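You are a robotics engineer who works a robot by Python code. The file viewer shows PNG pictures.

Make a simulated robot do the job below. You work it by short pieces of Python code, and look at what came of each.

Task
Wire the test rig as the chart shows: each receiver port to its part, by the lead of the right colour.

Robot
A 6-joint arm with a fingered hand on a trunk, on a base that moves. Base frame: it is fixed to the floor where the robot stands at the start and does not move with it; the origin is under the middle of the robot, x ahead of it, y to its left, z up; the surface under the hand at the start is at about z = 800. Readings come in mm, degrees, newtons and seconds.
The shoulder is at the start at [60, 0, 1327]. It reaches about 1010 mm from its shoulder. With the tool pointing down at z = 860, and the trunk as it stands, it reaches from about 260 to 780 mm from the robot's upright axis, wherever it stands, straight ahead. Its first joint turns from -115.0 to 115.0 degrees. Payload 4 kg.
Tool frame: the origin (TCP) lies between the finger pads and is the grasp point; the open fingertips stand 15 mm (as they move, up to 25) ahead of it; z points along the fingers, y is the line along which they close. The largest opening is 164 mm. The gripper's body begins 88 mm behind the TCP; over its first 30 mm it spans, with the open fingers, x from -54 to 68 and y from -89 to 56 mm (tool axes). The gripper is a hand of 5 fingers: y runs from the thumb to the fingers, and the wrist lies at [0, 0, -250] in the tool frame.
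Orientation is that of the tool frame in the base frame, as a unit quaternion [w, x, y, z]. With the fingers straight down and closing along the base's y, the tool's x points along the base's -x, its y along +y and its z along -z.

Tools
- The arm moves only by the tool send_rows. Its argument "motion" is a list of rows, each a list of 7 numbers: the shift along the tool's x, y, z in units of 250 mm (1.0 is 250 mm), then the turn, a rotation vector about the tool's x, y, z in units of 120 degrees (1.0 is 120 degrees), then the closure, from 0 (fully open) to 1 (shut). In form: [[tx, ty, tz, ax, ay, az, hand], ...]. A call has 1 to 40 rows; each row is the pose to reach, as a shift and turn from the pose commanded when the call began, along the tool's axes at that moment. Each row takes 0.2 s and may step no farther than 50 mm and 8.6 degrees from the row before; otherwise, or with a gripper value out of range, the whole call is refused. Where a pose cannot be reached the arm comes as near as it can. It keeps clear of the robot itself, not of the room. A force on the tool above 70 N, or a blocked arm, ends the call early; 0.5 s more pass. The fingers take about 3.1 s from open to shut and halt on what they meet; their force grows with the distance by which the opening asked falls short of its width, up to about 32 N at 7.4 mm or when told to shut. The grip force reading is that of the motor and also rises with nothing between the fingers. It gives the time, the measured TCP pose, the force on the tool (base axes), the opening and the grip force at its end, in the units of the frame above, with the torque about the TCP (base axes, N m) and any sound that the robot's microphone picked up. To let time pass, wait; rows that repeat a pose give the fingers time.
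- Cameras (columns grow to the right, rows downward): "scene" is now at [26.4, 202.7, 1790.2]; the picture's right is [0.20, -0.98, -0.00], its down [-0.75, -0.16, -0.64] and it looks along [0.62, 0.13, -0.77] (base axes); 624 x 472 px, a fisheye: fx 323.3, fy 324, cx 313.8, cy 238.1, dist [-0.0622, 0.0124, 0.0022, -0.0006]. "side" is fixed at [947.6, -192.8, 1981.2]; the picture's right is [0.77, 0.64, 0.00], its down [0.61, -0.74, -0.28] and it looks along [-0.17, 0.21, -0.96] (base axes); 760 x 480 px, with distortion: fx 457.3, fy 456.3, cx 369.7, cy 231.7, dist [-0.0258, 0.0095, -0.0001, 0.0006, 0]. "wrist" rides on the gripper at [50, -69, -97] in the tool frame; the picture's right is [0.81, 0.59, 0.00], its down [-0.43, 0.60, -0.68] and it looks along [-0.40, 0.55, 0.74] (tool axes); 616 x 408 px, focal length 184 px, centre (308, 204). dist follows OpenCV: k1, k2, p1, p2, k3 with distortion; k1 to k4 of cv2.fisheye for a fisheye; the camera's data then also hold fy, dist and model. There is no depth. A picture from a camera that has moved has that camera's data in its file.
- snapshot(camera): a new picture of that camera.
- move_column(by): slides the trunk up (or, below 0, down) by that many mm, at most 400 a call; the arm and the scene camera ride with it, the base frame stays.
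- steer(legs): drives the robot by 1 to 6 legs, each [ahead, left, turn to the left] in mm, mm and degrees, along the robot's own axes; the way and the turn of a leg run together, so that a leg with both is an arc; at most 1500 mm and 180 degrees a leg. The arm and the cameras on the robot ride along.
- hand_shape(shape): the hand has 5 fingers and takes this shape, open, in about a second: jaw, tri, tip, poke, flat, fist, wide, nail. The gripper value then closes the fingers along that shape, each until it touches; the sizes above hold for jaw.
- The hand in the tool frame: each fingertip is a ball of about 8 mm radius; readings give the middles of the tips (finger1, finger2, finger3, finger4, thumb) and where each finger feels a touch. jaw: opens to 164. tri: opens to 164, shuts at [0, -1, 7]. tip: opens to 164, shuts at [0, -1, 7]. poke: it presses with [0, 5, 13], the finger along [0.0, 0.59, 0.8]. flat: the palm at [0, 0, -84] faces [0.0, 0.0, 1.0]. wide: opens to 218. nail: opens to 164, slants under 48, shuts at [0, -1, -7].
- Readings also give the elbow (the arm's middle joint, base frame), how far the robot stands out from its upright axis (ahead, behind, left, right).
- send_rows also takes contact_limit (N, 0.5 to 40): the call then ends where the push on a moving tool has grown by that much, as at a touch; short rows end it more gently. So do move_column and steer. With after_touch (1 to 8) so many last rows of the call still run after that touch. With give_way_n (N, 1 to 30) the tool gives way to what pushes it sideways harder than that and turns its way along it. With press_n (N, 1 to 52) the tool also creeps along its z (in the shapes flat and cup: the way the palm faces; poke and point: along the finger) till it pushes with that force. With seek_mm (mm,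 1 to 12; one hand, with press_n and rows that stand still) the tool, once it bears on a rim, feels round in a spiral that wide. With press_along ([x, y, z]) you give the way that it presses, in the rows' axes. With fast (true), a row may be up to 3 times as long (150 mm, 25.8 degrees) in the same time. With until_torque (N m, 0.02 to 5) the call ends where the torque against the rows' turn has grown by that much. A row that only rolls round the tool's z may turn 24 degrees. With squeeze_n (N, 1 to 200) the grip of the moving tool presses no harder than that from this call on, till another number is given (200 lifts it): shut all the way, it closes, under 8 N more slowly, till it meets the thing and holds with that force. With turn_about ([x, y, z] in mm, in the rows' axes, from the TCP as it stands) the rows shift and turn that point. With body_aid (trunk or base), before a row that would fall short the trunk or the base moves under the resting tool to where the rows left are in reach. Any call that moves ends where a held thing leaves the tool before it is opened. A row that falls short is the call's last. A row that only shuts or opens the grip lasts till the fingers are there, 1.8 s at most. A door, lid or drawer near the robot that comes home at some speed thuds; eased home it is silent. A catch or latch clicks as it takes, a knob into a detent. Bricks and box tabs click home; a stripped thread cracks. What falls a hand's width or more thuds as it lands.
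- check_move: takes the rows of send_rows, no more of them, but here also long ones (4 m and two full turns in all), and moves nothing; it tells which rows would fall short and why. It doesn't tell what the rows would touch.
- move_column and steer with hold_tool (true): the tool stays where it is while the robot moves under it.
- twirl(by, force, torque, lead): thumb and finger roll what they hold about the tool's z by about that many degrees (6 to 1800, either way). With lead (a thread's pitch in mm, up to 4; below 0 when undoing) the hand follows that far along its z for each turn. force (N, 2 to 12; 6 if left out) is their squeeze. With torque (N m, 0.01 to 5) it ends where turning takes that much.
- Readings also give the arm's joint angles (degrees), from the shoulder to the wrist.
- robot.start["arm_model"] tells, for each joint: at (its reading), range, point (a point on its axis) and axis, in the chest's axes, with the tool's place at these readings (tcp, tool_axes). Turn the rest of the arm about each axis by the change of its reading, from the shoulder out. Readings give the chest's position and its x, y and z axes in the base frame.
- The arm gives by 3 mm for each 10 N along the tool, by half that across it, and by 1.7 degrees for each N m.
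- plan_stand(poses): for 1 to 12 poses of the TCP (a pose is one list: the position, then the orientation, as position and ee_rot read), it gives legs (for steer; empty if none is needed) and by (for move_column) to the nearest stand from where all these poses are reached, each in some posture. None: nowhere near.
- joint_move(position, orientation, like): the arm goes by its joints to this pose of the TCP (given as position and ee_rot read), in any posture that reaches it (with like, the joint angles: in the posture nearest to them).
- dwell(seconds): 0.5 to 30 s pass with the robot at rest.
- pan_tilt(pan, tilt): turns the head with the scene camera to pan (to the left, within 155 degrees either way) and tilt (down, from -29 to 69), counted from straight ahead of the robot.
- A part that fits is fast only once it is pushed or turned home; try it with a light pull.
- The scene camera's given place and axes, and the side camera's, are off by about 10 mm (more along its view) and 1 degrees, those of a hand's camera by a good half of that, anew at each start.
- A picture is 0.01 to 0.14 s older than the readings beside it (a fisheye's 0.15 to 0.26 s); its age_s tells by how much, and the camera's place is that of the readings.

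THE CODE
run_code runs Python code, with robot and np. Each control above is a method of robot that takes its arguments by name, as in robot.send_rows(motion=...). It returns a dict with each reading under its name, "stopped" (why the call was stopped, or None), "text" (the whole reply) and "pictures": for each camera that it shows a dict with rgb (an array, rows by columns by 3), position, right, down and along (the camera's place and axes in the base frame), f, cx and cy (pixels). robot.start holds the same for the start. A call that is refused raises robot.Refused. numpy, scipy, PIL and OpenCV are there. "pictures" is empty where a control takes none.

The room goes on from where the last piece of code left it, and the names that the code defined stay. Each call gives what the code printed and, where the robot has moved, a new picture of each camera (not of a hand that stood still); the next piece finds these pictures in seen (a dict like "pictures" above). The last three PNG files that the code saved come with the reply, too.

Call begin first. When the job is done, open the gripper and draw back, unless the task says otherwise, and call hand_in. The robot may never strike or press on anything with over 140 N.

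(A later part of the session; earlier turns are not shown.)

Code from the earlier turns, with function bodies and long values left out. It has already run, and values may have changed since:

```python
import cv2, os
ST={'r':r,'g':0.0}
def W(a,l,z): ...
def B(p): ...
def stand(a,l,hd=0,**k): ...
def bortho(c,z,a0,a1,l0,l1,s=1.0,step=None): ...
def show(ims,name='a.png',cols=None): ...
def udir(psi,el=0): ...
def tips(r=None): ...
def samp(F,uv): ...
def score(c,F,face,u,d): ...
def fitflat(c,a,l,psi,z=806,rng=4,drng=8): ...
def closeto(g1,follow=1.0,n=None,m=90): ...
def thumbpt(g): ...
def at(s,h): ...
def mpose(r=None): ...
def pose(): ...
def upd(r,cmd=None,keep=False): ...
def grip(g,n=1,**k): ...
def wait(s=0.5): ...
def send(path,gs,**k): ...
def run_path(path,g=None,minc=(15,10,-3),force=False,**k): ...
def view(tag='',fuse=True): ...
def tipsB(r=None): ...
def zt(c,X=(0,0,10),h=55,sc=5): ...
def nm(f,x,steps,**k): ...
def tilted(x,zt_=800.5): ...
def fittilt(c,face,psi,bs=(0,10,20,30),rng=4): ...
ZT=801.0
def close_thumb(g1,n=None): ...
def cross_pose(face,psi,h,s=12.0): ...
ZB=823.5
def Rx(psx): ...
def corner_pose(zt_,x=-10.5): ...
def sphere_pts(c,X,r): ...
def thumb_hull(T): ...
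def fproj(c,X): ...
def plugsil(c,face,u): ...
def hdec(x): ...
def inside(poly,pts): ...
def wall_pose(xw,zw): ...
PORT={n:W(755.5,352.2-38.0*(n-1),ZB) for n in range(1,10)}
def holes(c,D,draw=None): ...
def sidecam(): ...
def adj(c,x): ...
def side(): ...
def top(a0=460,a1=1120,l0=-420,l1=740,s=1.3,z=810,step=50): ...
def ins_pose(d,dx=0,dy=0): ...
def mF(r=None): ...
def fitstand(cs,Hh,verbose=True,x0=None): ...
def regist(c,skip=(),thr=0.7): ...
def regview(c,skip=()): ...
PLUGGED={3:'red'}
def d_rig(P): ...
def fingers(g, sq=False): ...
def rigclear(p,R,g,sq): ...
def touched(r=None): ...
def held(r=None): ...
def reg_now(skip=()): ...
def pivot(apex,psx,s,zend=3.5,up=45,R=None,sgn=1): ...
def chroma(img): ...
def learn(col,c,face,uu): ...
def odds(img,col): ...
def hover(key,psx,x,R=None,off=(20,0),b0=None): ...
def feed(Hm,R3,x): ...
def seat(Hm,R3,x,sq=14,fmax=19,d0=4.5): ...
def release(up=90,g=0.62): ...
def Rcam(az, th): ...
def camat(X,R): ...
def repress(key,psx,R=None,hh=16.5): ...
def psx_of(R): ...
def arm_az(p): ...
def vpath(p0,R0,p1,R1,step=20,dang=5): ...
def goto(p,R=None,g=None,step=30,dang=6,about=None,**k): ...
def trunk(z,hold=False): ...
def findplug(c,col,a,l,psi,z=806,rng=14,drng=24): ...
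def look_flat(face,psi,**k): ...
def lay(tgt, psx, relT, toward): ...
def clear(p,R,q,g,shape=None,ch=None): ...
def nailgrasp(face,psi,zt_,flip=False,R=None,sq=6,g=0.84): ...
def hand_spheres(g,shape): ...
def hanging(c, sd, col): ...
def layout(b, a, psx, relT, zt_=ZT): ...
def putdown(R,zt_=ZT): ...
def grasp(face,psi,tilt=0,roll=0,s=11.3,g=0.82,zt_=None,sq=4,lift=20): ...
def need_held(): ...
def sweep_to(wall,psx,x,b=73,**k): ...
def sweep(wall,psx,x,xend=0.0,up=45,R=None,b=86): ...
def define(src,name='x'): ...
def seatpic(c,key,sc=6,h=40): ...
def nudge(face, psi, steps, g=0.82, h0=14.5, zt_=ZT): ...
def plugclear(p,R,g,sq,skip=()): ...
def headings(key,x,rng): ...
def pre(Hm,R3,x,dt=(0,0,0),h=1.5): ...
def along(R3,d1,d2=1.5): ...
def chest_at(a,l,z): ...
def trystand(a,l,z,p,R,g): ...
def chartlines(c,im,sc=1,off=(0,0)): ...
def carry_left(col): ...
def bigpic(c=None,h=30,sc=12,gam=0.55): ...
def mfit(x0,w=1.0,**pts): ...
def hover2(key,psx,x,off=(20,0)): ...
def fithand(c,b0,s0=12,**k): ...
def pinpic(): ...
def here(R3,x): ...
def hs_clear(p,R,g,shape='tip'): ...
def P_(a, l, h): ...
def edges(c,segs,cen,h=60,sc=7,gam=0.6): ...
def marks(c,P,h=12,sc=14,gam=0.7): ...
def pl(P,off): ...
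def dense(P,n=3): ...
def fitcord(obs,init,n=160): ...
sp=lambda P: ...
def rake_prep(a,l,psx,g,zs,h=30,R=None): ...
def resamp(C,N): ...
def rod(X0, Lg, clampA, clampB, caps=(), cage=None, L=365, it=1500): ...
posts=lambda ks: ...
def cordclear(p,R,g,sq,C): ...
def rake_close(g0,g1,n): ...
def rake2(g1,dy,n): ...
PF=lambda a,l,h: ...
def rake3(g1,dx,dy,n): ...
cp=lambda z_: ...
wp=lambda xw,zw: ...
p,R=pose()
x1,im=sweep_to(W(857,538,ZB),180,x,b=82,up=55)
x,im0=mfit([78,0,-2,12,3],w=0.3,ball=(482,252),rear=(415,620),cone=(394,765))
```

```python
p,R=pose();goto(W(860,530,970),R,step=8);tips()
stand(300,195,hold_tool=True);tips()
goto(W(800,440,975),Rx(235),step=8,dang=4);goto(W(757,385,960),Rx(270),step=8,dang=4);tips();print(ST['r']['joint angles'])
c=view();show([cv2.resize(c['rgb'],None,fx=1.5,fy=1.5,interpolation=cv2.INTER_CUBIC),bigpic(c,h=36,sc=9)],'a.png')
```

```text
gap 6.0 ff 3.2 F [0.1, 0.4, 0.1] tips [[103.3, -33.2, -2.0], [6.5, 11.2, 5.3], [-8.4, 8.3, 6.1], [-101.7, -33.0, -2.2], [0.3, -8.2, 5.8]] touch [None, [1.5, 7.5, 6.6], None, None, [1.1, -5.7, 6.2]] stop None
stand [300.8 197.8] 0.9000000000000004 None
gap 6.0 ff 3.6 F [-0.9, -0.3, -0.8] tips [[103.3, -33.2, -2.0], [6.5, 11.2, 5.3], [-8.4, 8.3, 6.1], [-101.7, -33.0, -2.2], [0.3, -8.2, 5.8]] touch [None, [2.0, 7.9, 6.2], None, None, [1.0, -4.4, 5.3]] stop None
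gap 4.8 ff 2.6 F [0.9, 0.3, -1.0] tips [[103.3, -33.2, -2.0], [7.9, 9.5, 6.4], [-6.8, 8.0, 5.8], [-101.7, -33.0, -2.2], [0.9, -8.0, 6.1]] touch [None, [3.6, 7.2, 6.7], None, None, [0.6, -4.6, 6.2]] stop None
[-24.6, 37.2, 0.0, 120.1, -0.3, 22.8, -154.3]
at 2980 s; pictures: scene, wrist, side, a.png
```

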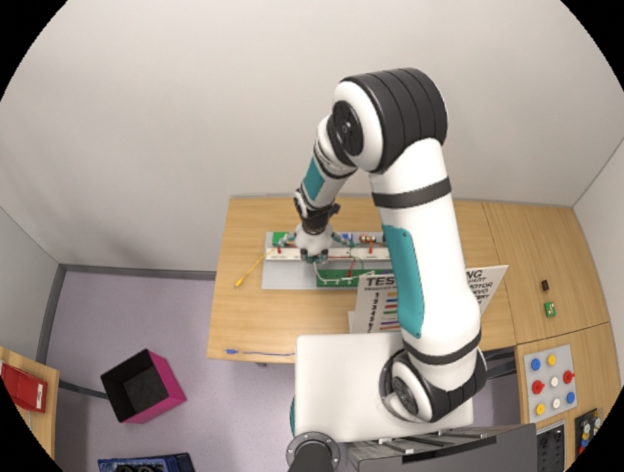

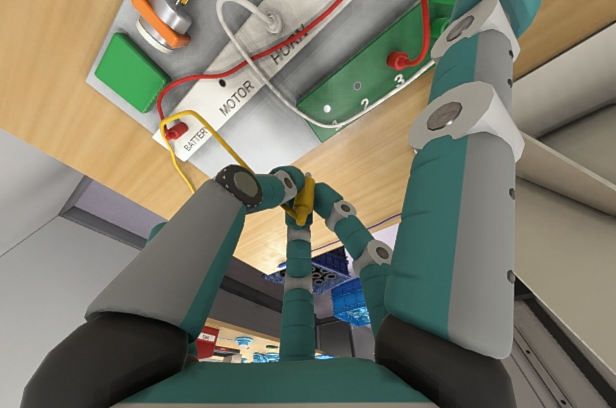

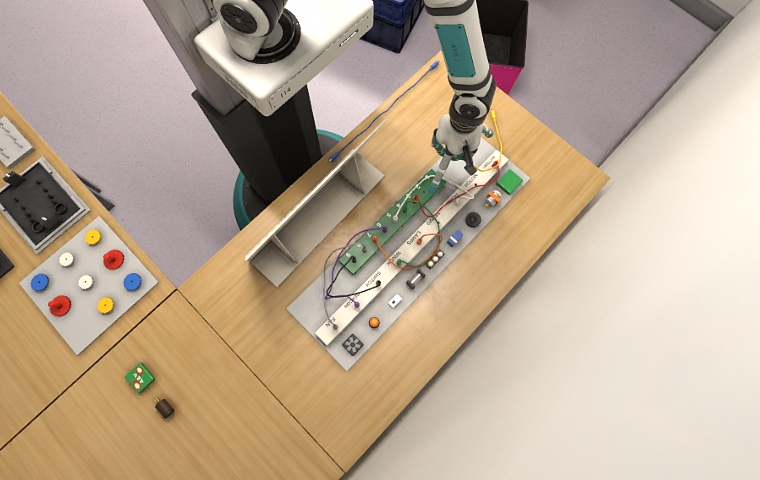

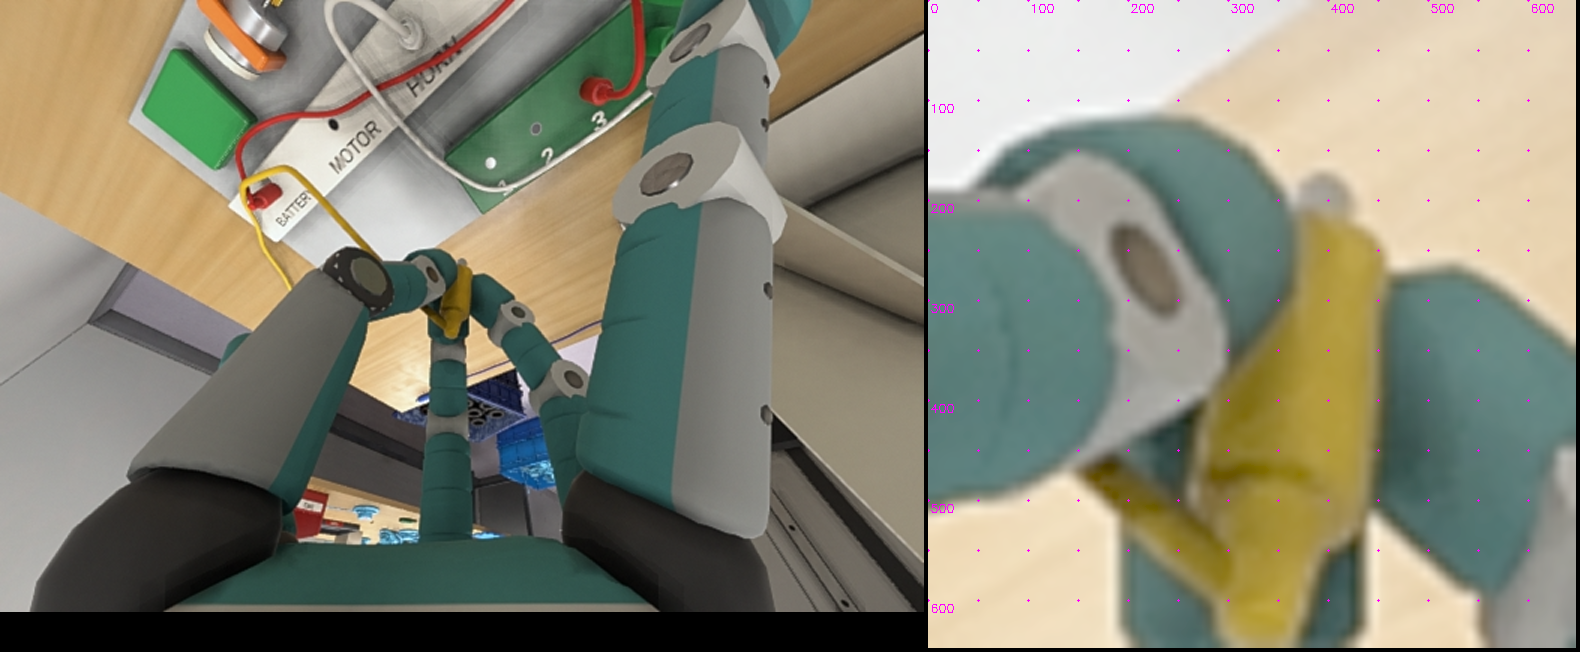

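```python
x,im0=mfit(x,w=0.2,ball=(397,203),rear=(355,512),cone=(335,630))
R3=Rx(270);H=PORT[1]
goto(H-R3@np.array([18,0,6.5+x[3]+10+10]),R3,step=14);c=reg_now()
hs=holes(c,{1:H});Hm=hs[1][0] if 1 in hs and hs[1][1]>0.55 else H;print(B(Hm-H),hs.get(1,(0,0))[1])
ims=pre(Hm,R3,x);show(ims+[bigpic(view(fuse=False),h=36,sc=9)],'a.png');tips()
```

```text
mfit [79.4 -5.  -3.2  9.6  3.8] 2.2 tip [ 6.7  0.8 25.2] centre [3.1 2.5 5.9]
reg (array([-1.7,  1.2]), 2)
[-0.2 -0.1  0. ] 1.052741527557373
gap 4.8 ff 3.4 F [0.4, 0.0, 0.4] tips [[105.4, -33.8, -3.4], [7.9, 9.5, 6.4], [-6.8, 8.0, 5.8], [-101.7, -33.0, -2.2], [0.9, -8.0, 6.1]] touch [None, [4.1, 7.4, 7.1], None, None, [1.8, -4.9, 7.3]] stop None
at 2988 s; pictures: scene, wrist, side, a.png
```

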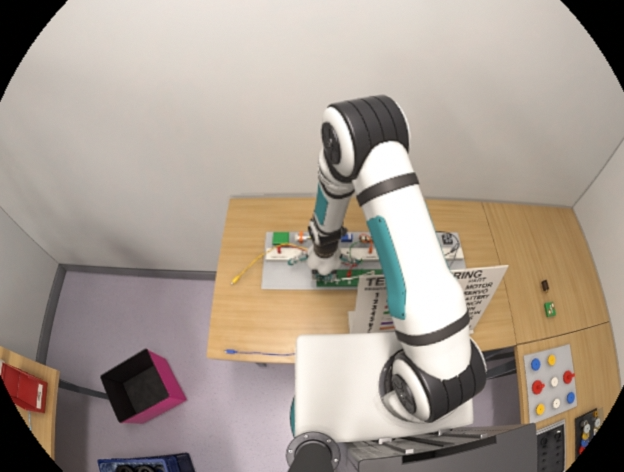

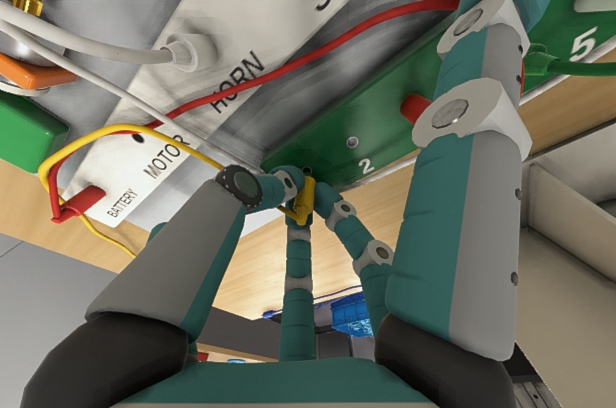

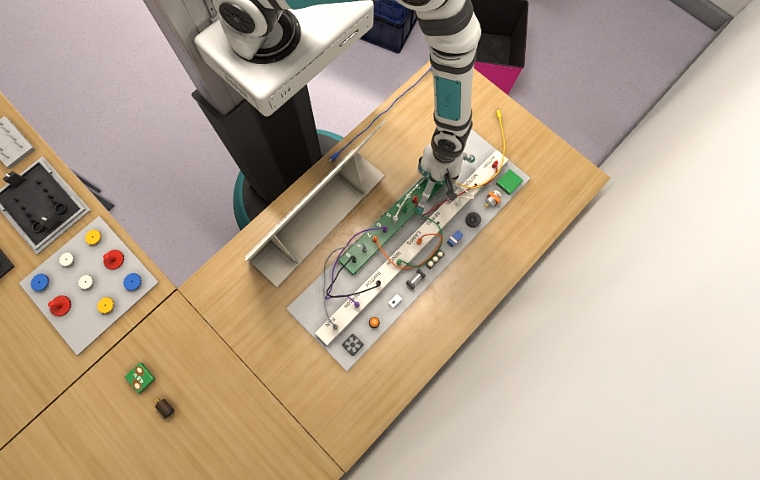

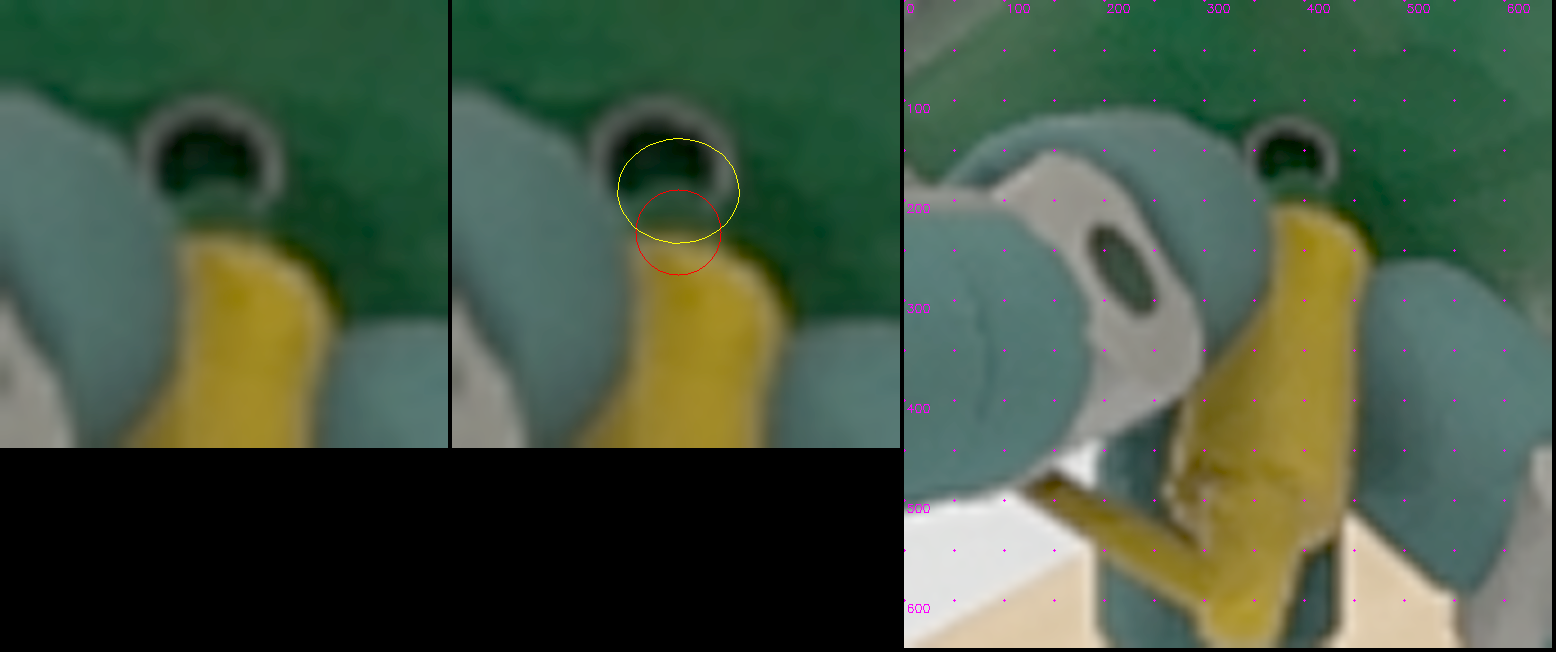

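```python
im=along(R3,(-0.1,-0.85,3.2),0.8);show([im],'a.png');tips()
```

```text
fed [-0.2  0.4  1.3] None
gap 4.8 ff 3.2 F [-0.2, 0.4, -0.2] tips [[105.4, -33.8, -3.4], [7.9, 9.5, 6.4], [-6.8, 8.0, 5.8], [-101.7, -33.0, -2.2], [0.9, -8.0, 6.1]] touch [None, [4.6, 7.2, 6.1], None, None, [1.2, -5.0, 6.4]] stop None
at 2991 s; pictures: scene, wrist, side, a.png
```

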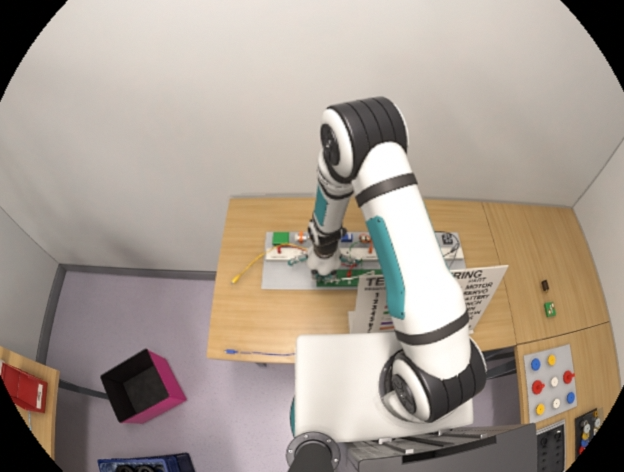

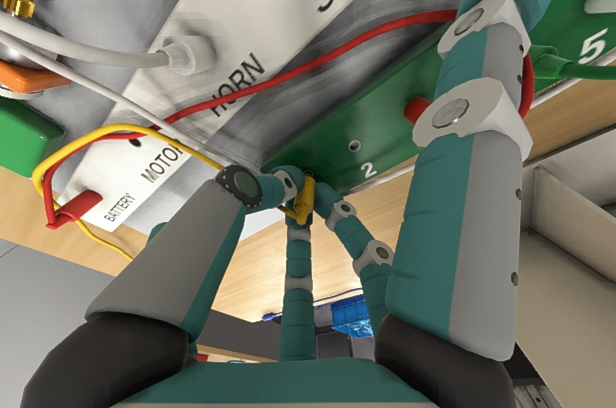

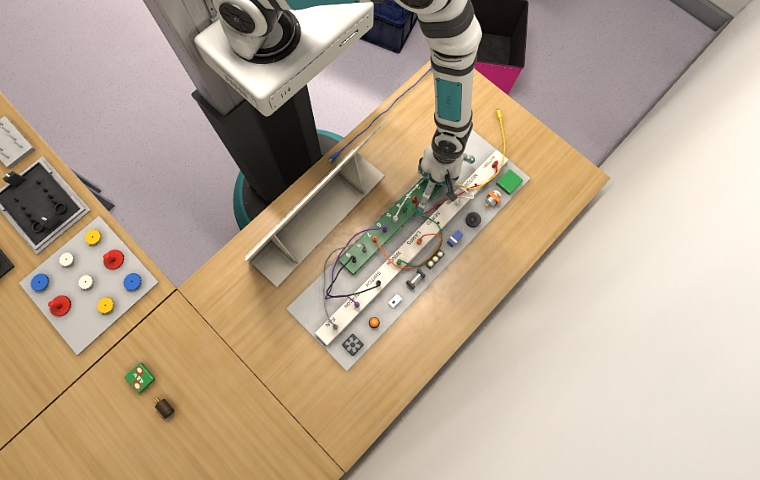

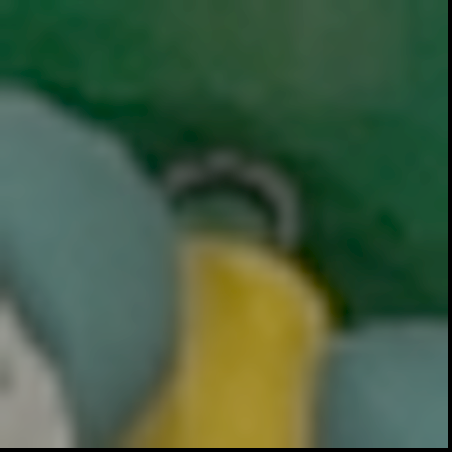

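```python
Hm=here(R3,x)+R3@np.array([0.2,0.2,0]);print(B(Hm-PORT[1]))
dep,Fp=seat(Hm,R3,x,sq=12,fmax=16)
show([bigpic(view(fuse=False),h=36,sc=9)],'a.png');tips()
```

```text
[ 0.5 -0.2  0. ]
upright [-1.1  0.4  1.8] None
  d 6.0 depth 5.4 F [-1.2  0.2  3. ] gap 3.6  
  d 7.5 depth 5.7 F [-1.6  0.5  5.3] gap 3.6  
  d 9.0 depth 5.1 F [-2.3  1.5  6.8] gap 3.6  
  d 10.5 depth 5.4 F [-2.   1.3  7.3] gap 3.6  
  d 12.0 depth 9.2 F [-0.7  1.1  8.3] gap 3.7  
  d 13.2 depth 9.6 F [-2.1  1.5  8.2] gap 3.7  
  d 14.4 depth 9.5 F [-2.9  3.  13. ] gap 3.8  
  d 15.6 depth 9.9 F [-2.2  2.7 15.6] gap 3.9  
  d 16.8 depth 10.0 F [-3.   0.9 19. ] gap 4.0  
unloaded depth 8.9 F [-1.   2.8 -0.1]; pull -3.2 N; end [0.6 1.3 3.2]
gap 3.6 ff 12.0 F [0.5, 1.6, 3.5] tips [[91.5, -30.2, 5.0], [4.9, 10.2, 7.1], [-6.3, 4.8, 4.7], [-90.9, -28.9, 5.4], [0.0, -5.9, 4.8]] touch [None, [4.5, 7.0, 6.9], [-0.9, 2.9, 6.0], None, [0.9, -3.4, 4.7]] stop None
at 3010 s; pictures: scene, wrist, side, a.png
```

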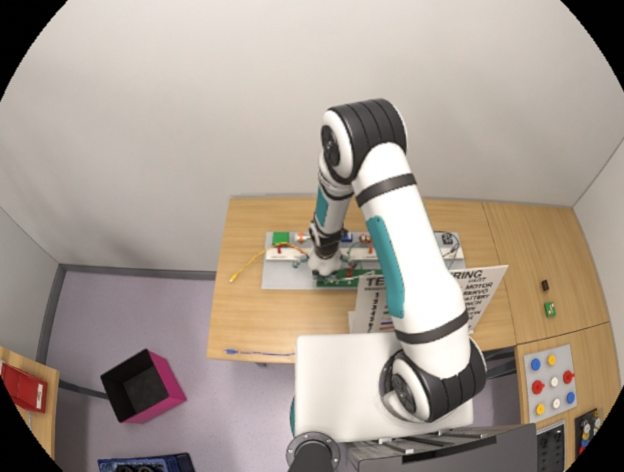

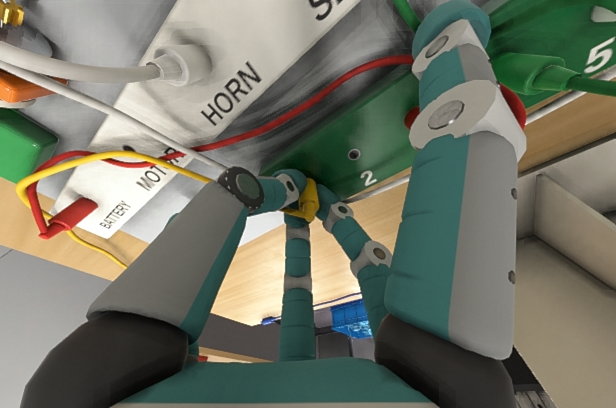

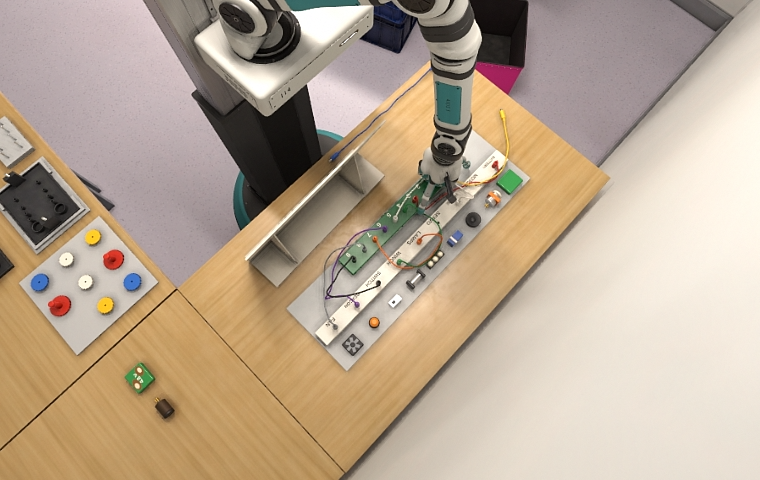

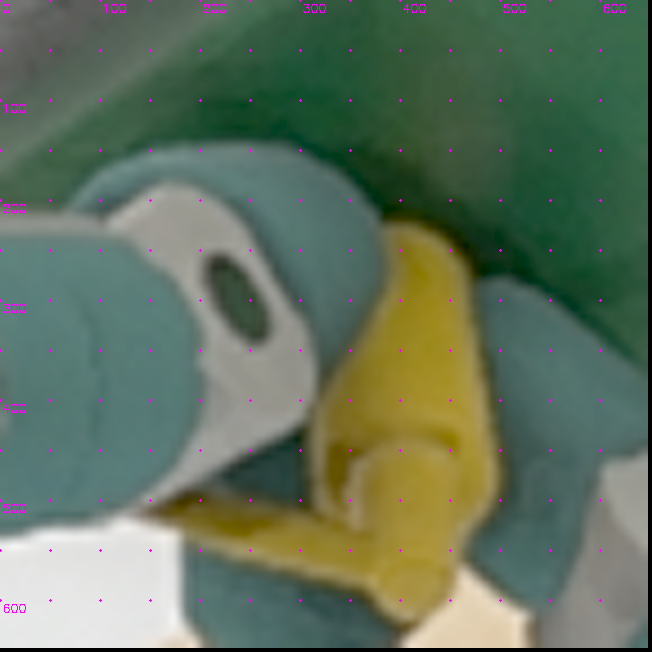

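```python
PLUGGED[1]='yellow'
c=release(up=130,g=0.72)
goto(W(760,480,1000),R3,step=20)
show(seatpic(c,1)+[top(600,1000,250,780,s=1.6,z=805)],'a.png')
```

```text
at 3020 s; pictures: scene, wrist, side, a.png
```

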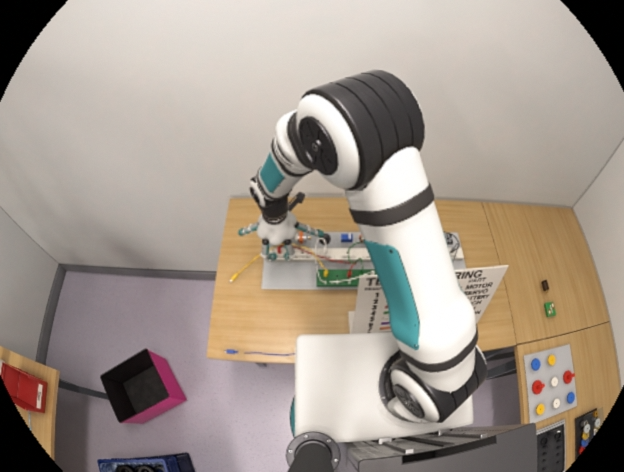

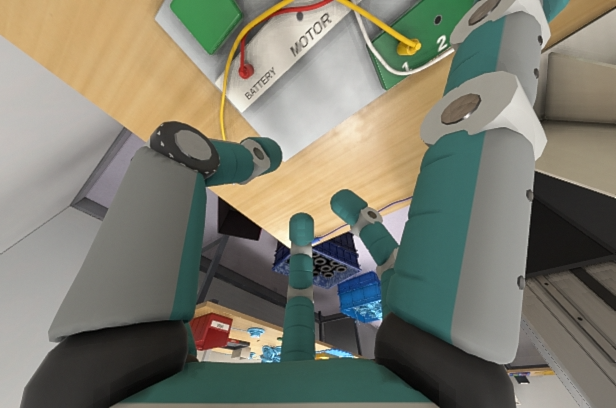

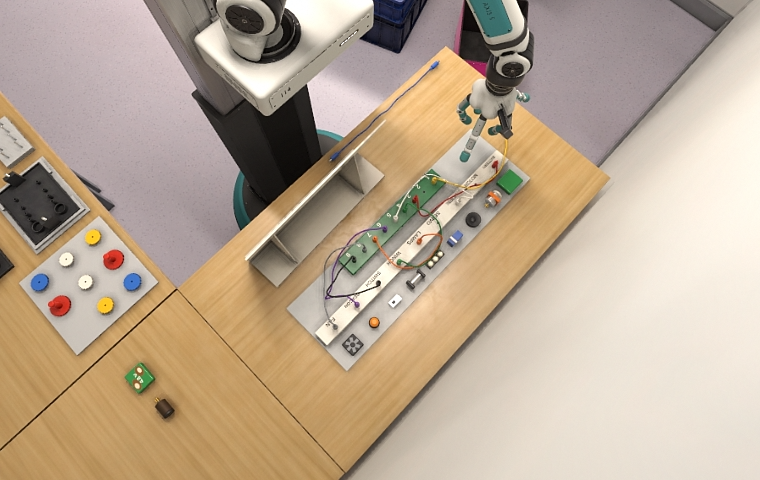

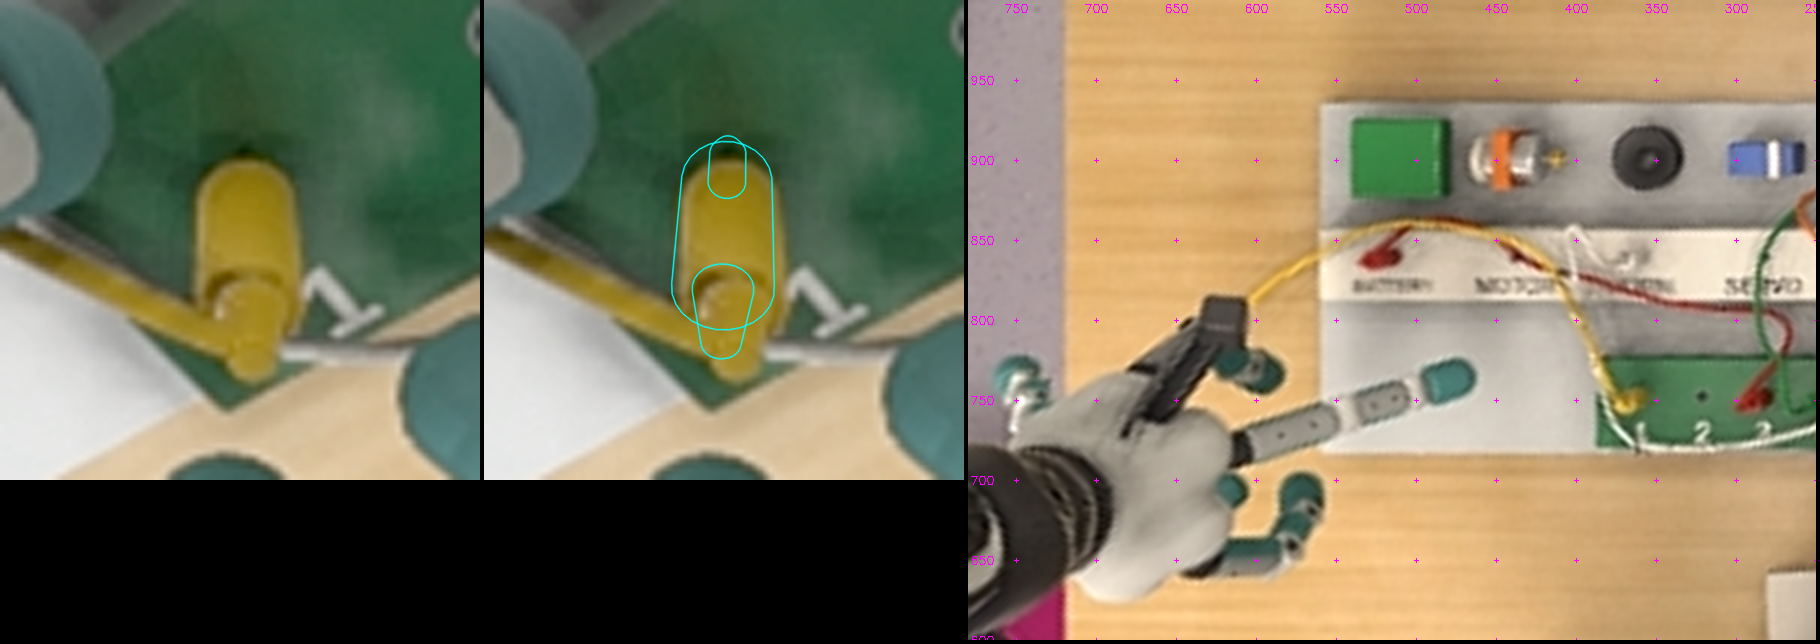

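```python
im=repress(1,270,hh=20)
c=release(up=130,g=0.72)
show([im]+seatpic(c,1),'a.png')
```

```text
reg (array([-1.4,  0.3]), 1)
rig clear [10.8 23.5]
gap 4.2 ff 14.1 F [-0.7, -0.1, -0.1] tips [[95.0, -31.1, 3.4], [6.6, 8.7, 6.9], [-6.8, 8.5, 6.5], [-89.2, -29.6, 5.8], [-0.4, -11.2, 7.3]] touch [None, [4.4, 4.4, 7.8], [-3.3, 5.6, 7.6], None, [0.3, -5.7, 6.7]] stop None
  d 1.5 sank 0.2 F [0.4 0.1 2.8] 
  d 3.0 sank 0.3 F [-0.3 -0.1  8.2] 
  d 4.5 sank 0.4 F [-0.4 -0.   8.9] 
  d 6.0 sank 2.5 F [-1.  -0.   7.1] 
  d 7.5 sank 3.8 F [-0.5  0.3  7.2] 
  d 9.0 sank 4.4 F [-1.   1.1  8.2] 
  d 10.5 sank 4.7 F [-1.5  1.1  9.9] 
  d 12.0 sank 5.2 F [-1.7  0.6 12.4] 
  d 13.5 sank 5.5 F [-1.9  0.4 15. ] 
  d 15.0 sank 4.9 F [-2.   2.4 18.1] 
  d 16.5 sank 5.2 F [-2.2  2.9 20.6] 
unloaded sank 3.5 [ 0.1  2.9 -0.5]
at 3054 s; pictures: scene, wrist, side, a.png
```

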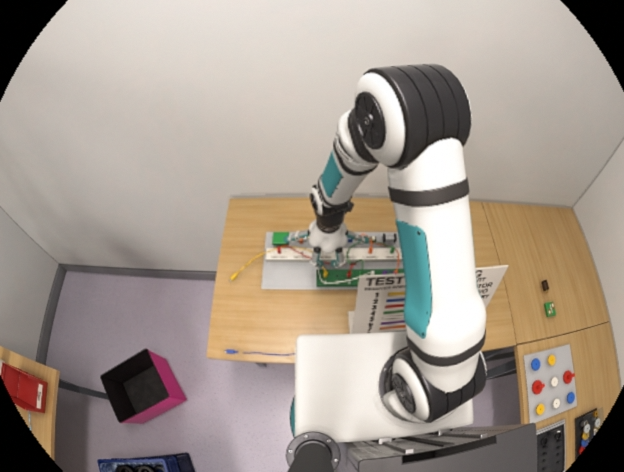

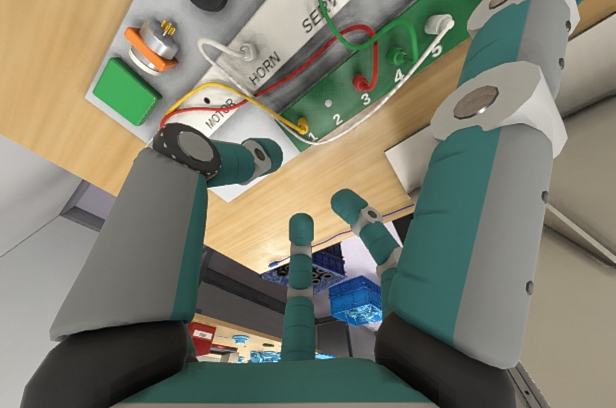

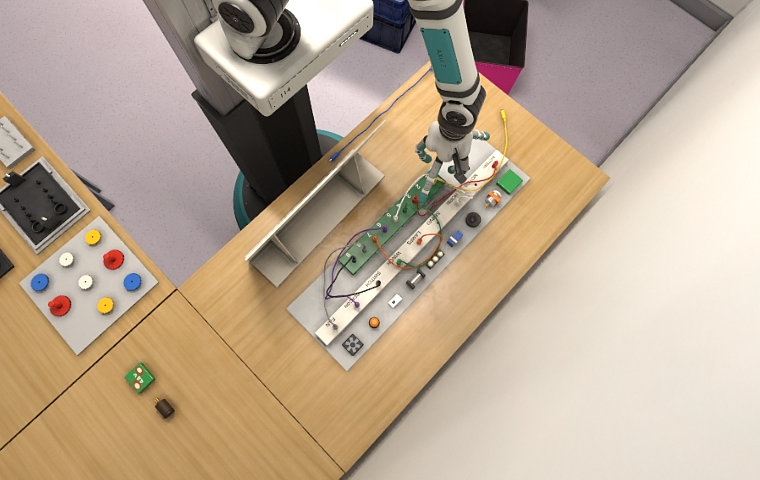

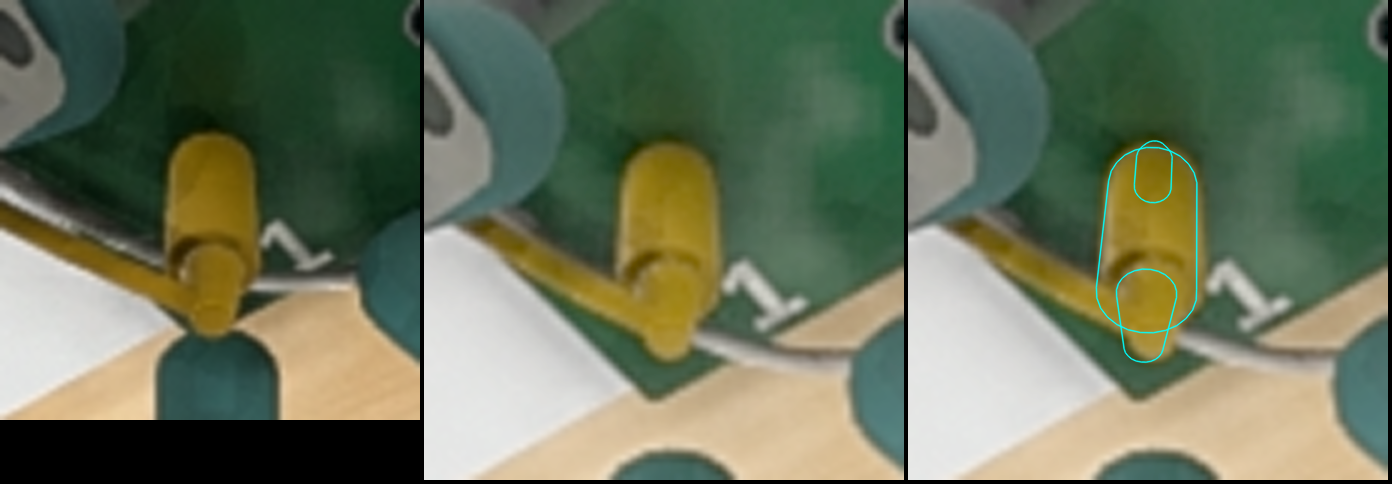

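```python
goto(W(800,440,960),Rx(270),step=15);wait();c1=regview(view(),list(PLUGGED))
goto(W(850,440,960),Rx(180),step=15,dang=6);wait();c2=regview(view(),list(PLUGGED))
show([bortho(c,825,790,900,360,520,4,10) for c in (c1,c2)]+[top(600,1000,250,780,s=1.2,z=805)],'a.png')
```

```text
at 3060 s; pictures: scene, wrist, side, a.png
```

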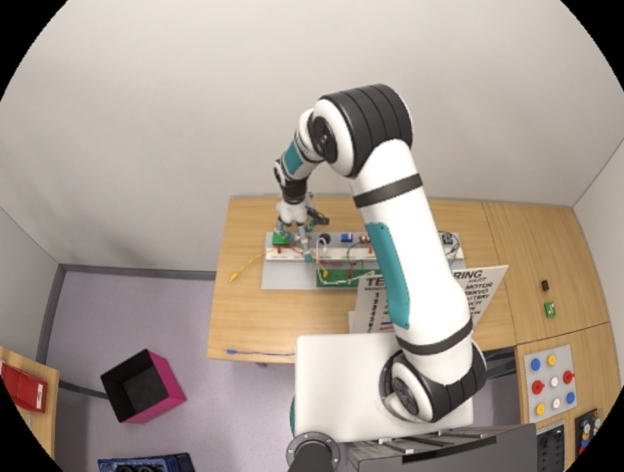

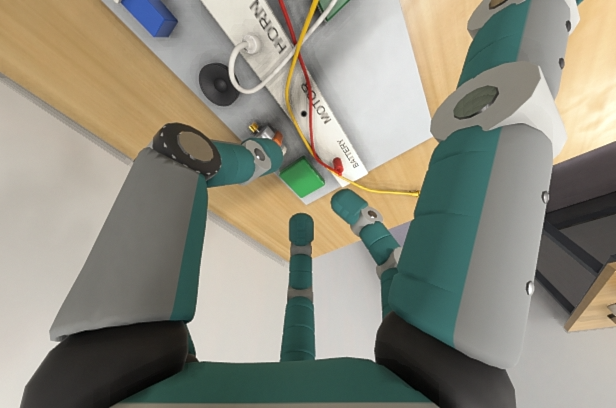

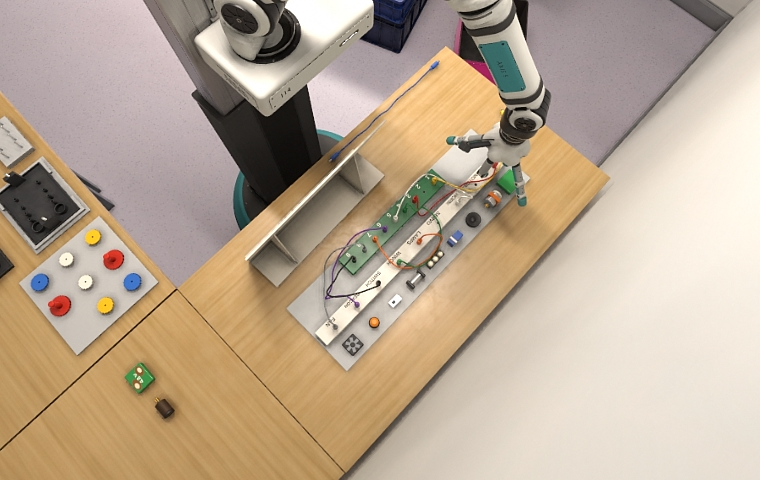

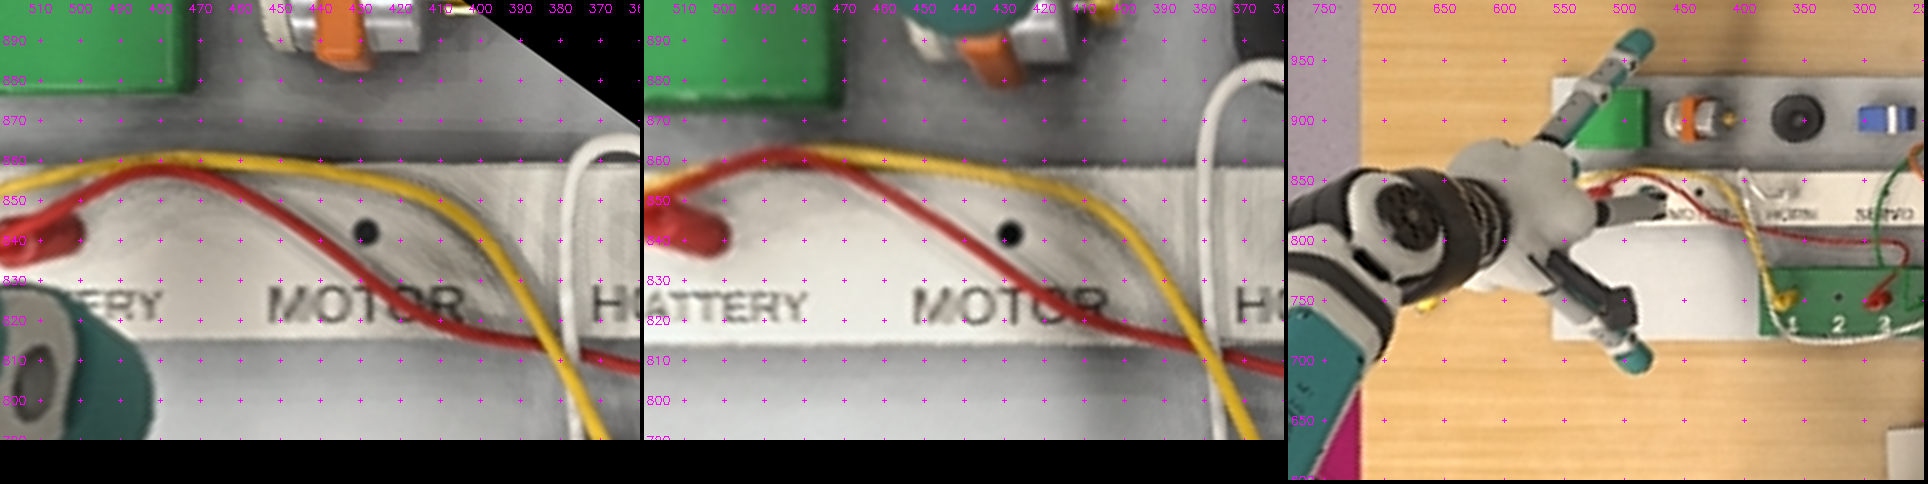

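```python
goto(W(780,560,980),Rx(150),step=15,dang=6);goto(W(745,640,900),Rx(130),step=12,dang=6);wait();c=view()
show([bortho(c,806,680,820,600,740,4,10)],'a.png')
```

```text
at 3065 s; pictures: scene, wrist, side, a.png
```

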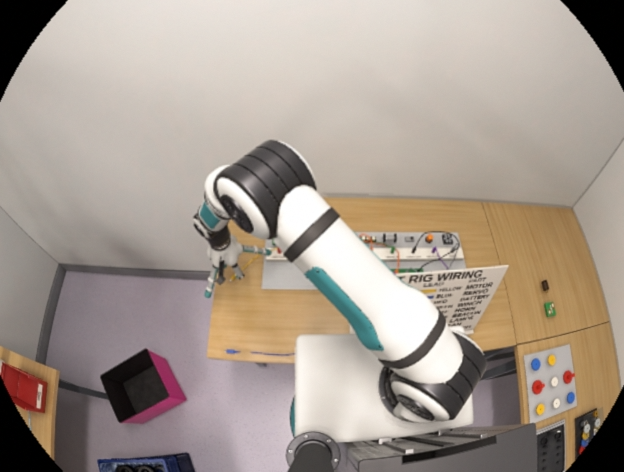

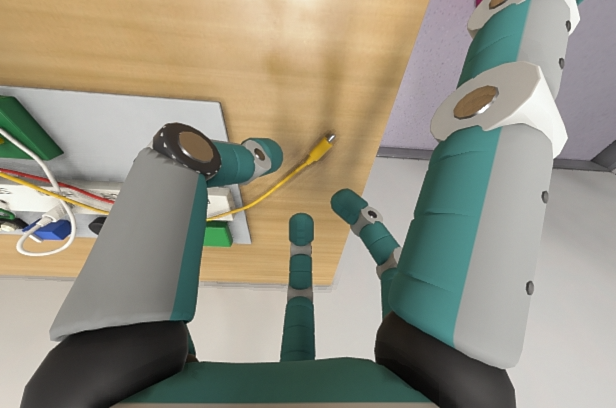

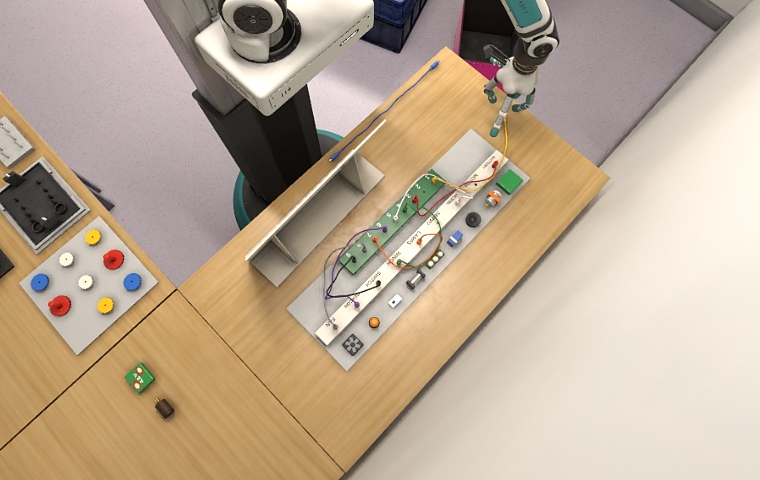

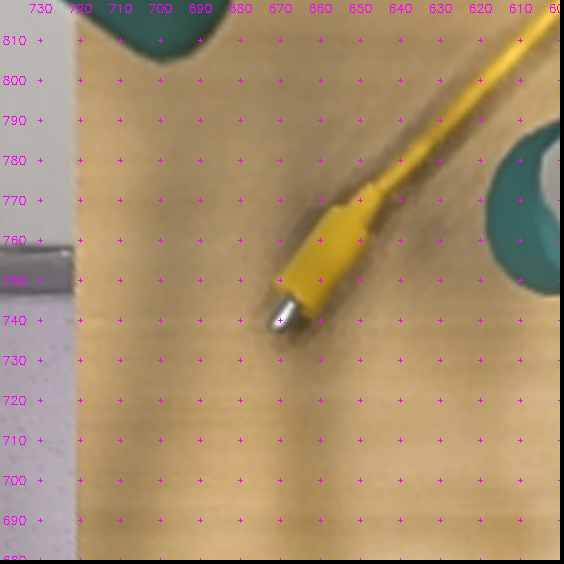

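```python
face,psi,im=look_flat(W(745.5,666,806),145,rng=4,drng=8)
show([im],'a.png')
```

```text
plug [745.4 665.  806. ] 141.1 0.192
at 3067 s; pictures: scene, wrist, side, a.png
```

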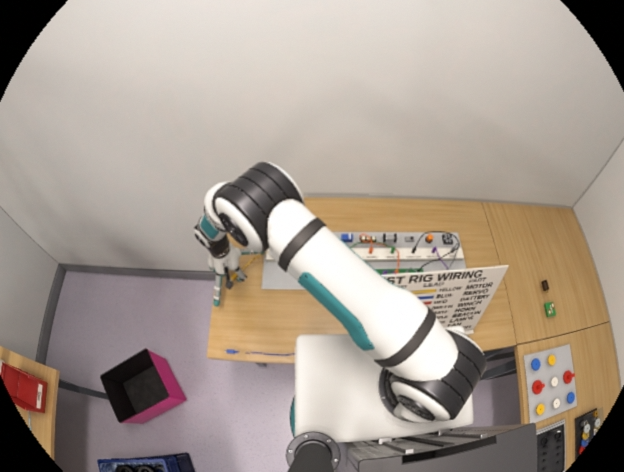

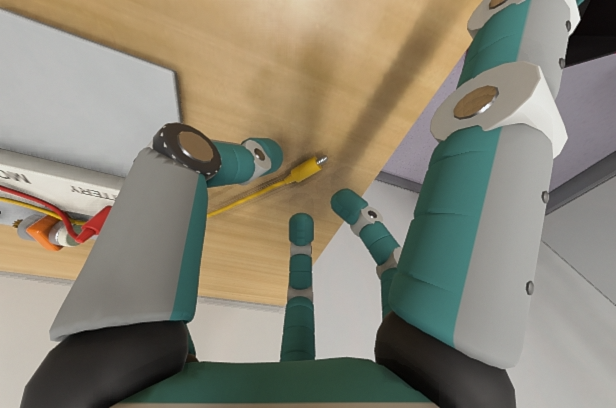

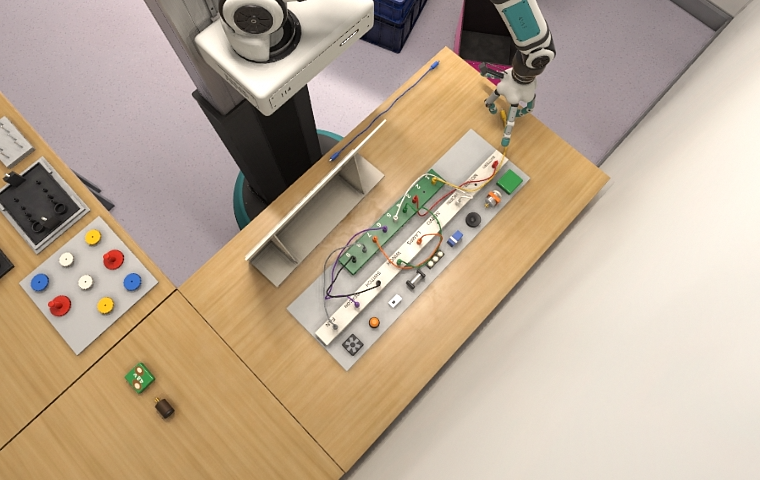

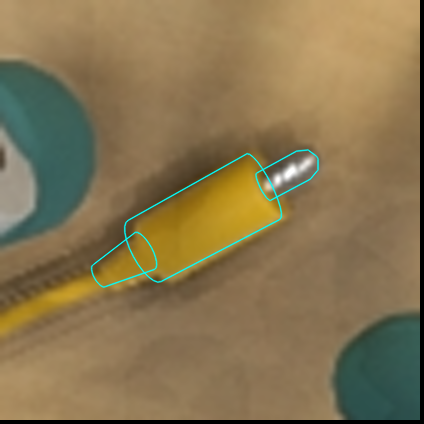

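```python
face=face+0.6*udir(psi);cen=face-12*udir(psi)
for ps in (141,144,147):
    Rg=Rx(ps);pg=np.r_[cen[:2],ZT+9]-Rg@np.array([0,-1.4,6.5]);print(ps,rigclear(pg,Rg,0.82,False),rigclear(pg,Rg,1,True))
psi=144;Rg=Rx(psi);pg=np.r_[cen[:2],ZT+9]-Rg@np.array([0,-1.4,6.5])
if min(rigclear(pg,Rg,0.82,False)[1],rigclear(pg,Rg,1,True)[1])>2.5:
    x,ims=grasp(cen+12*udir(psi),psi,s=12.3,lift=20);show(ims,'a.png')
```

```text
141 [0.  1.4] [0.  3.5]
144 [0.  4.8] [0.  3.5]
147 [0.  8.5] [0.  3.5]
rig clear [0.5 4.7] [0.5 4. ]
STOPPED stopped in row 7: the force on the tool changed by as much as was aske
tips down at [9.1 9.5 8.9]
gap 7.5 ff 3.9 F [-0.5, -0.5, 0.5] tips [[97.8, -32.1, -0.1], [6.6, 10.8, 7.4], [-7.3, 10.9, 7.0], [-99.1, -31.8, 0.0], [-0.4, -12.9, 7.3]] touch [None, [6.0, 6.2, 10.3], [-5.3, 6.0, 8.7], None, [0.8, -7.1, 8.2]] stop None
at 3076 s; pictures: scene, wrist, side, a.png
```

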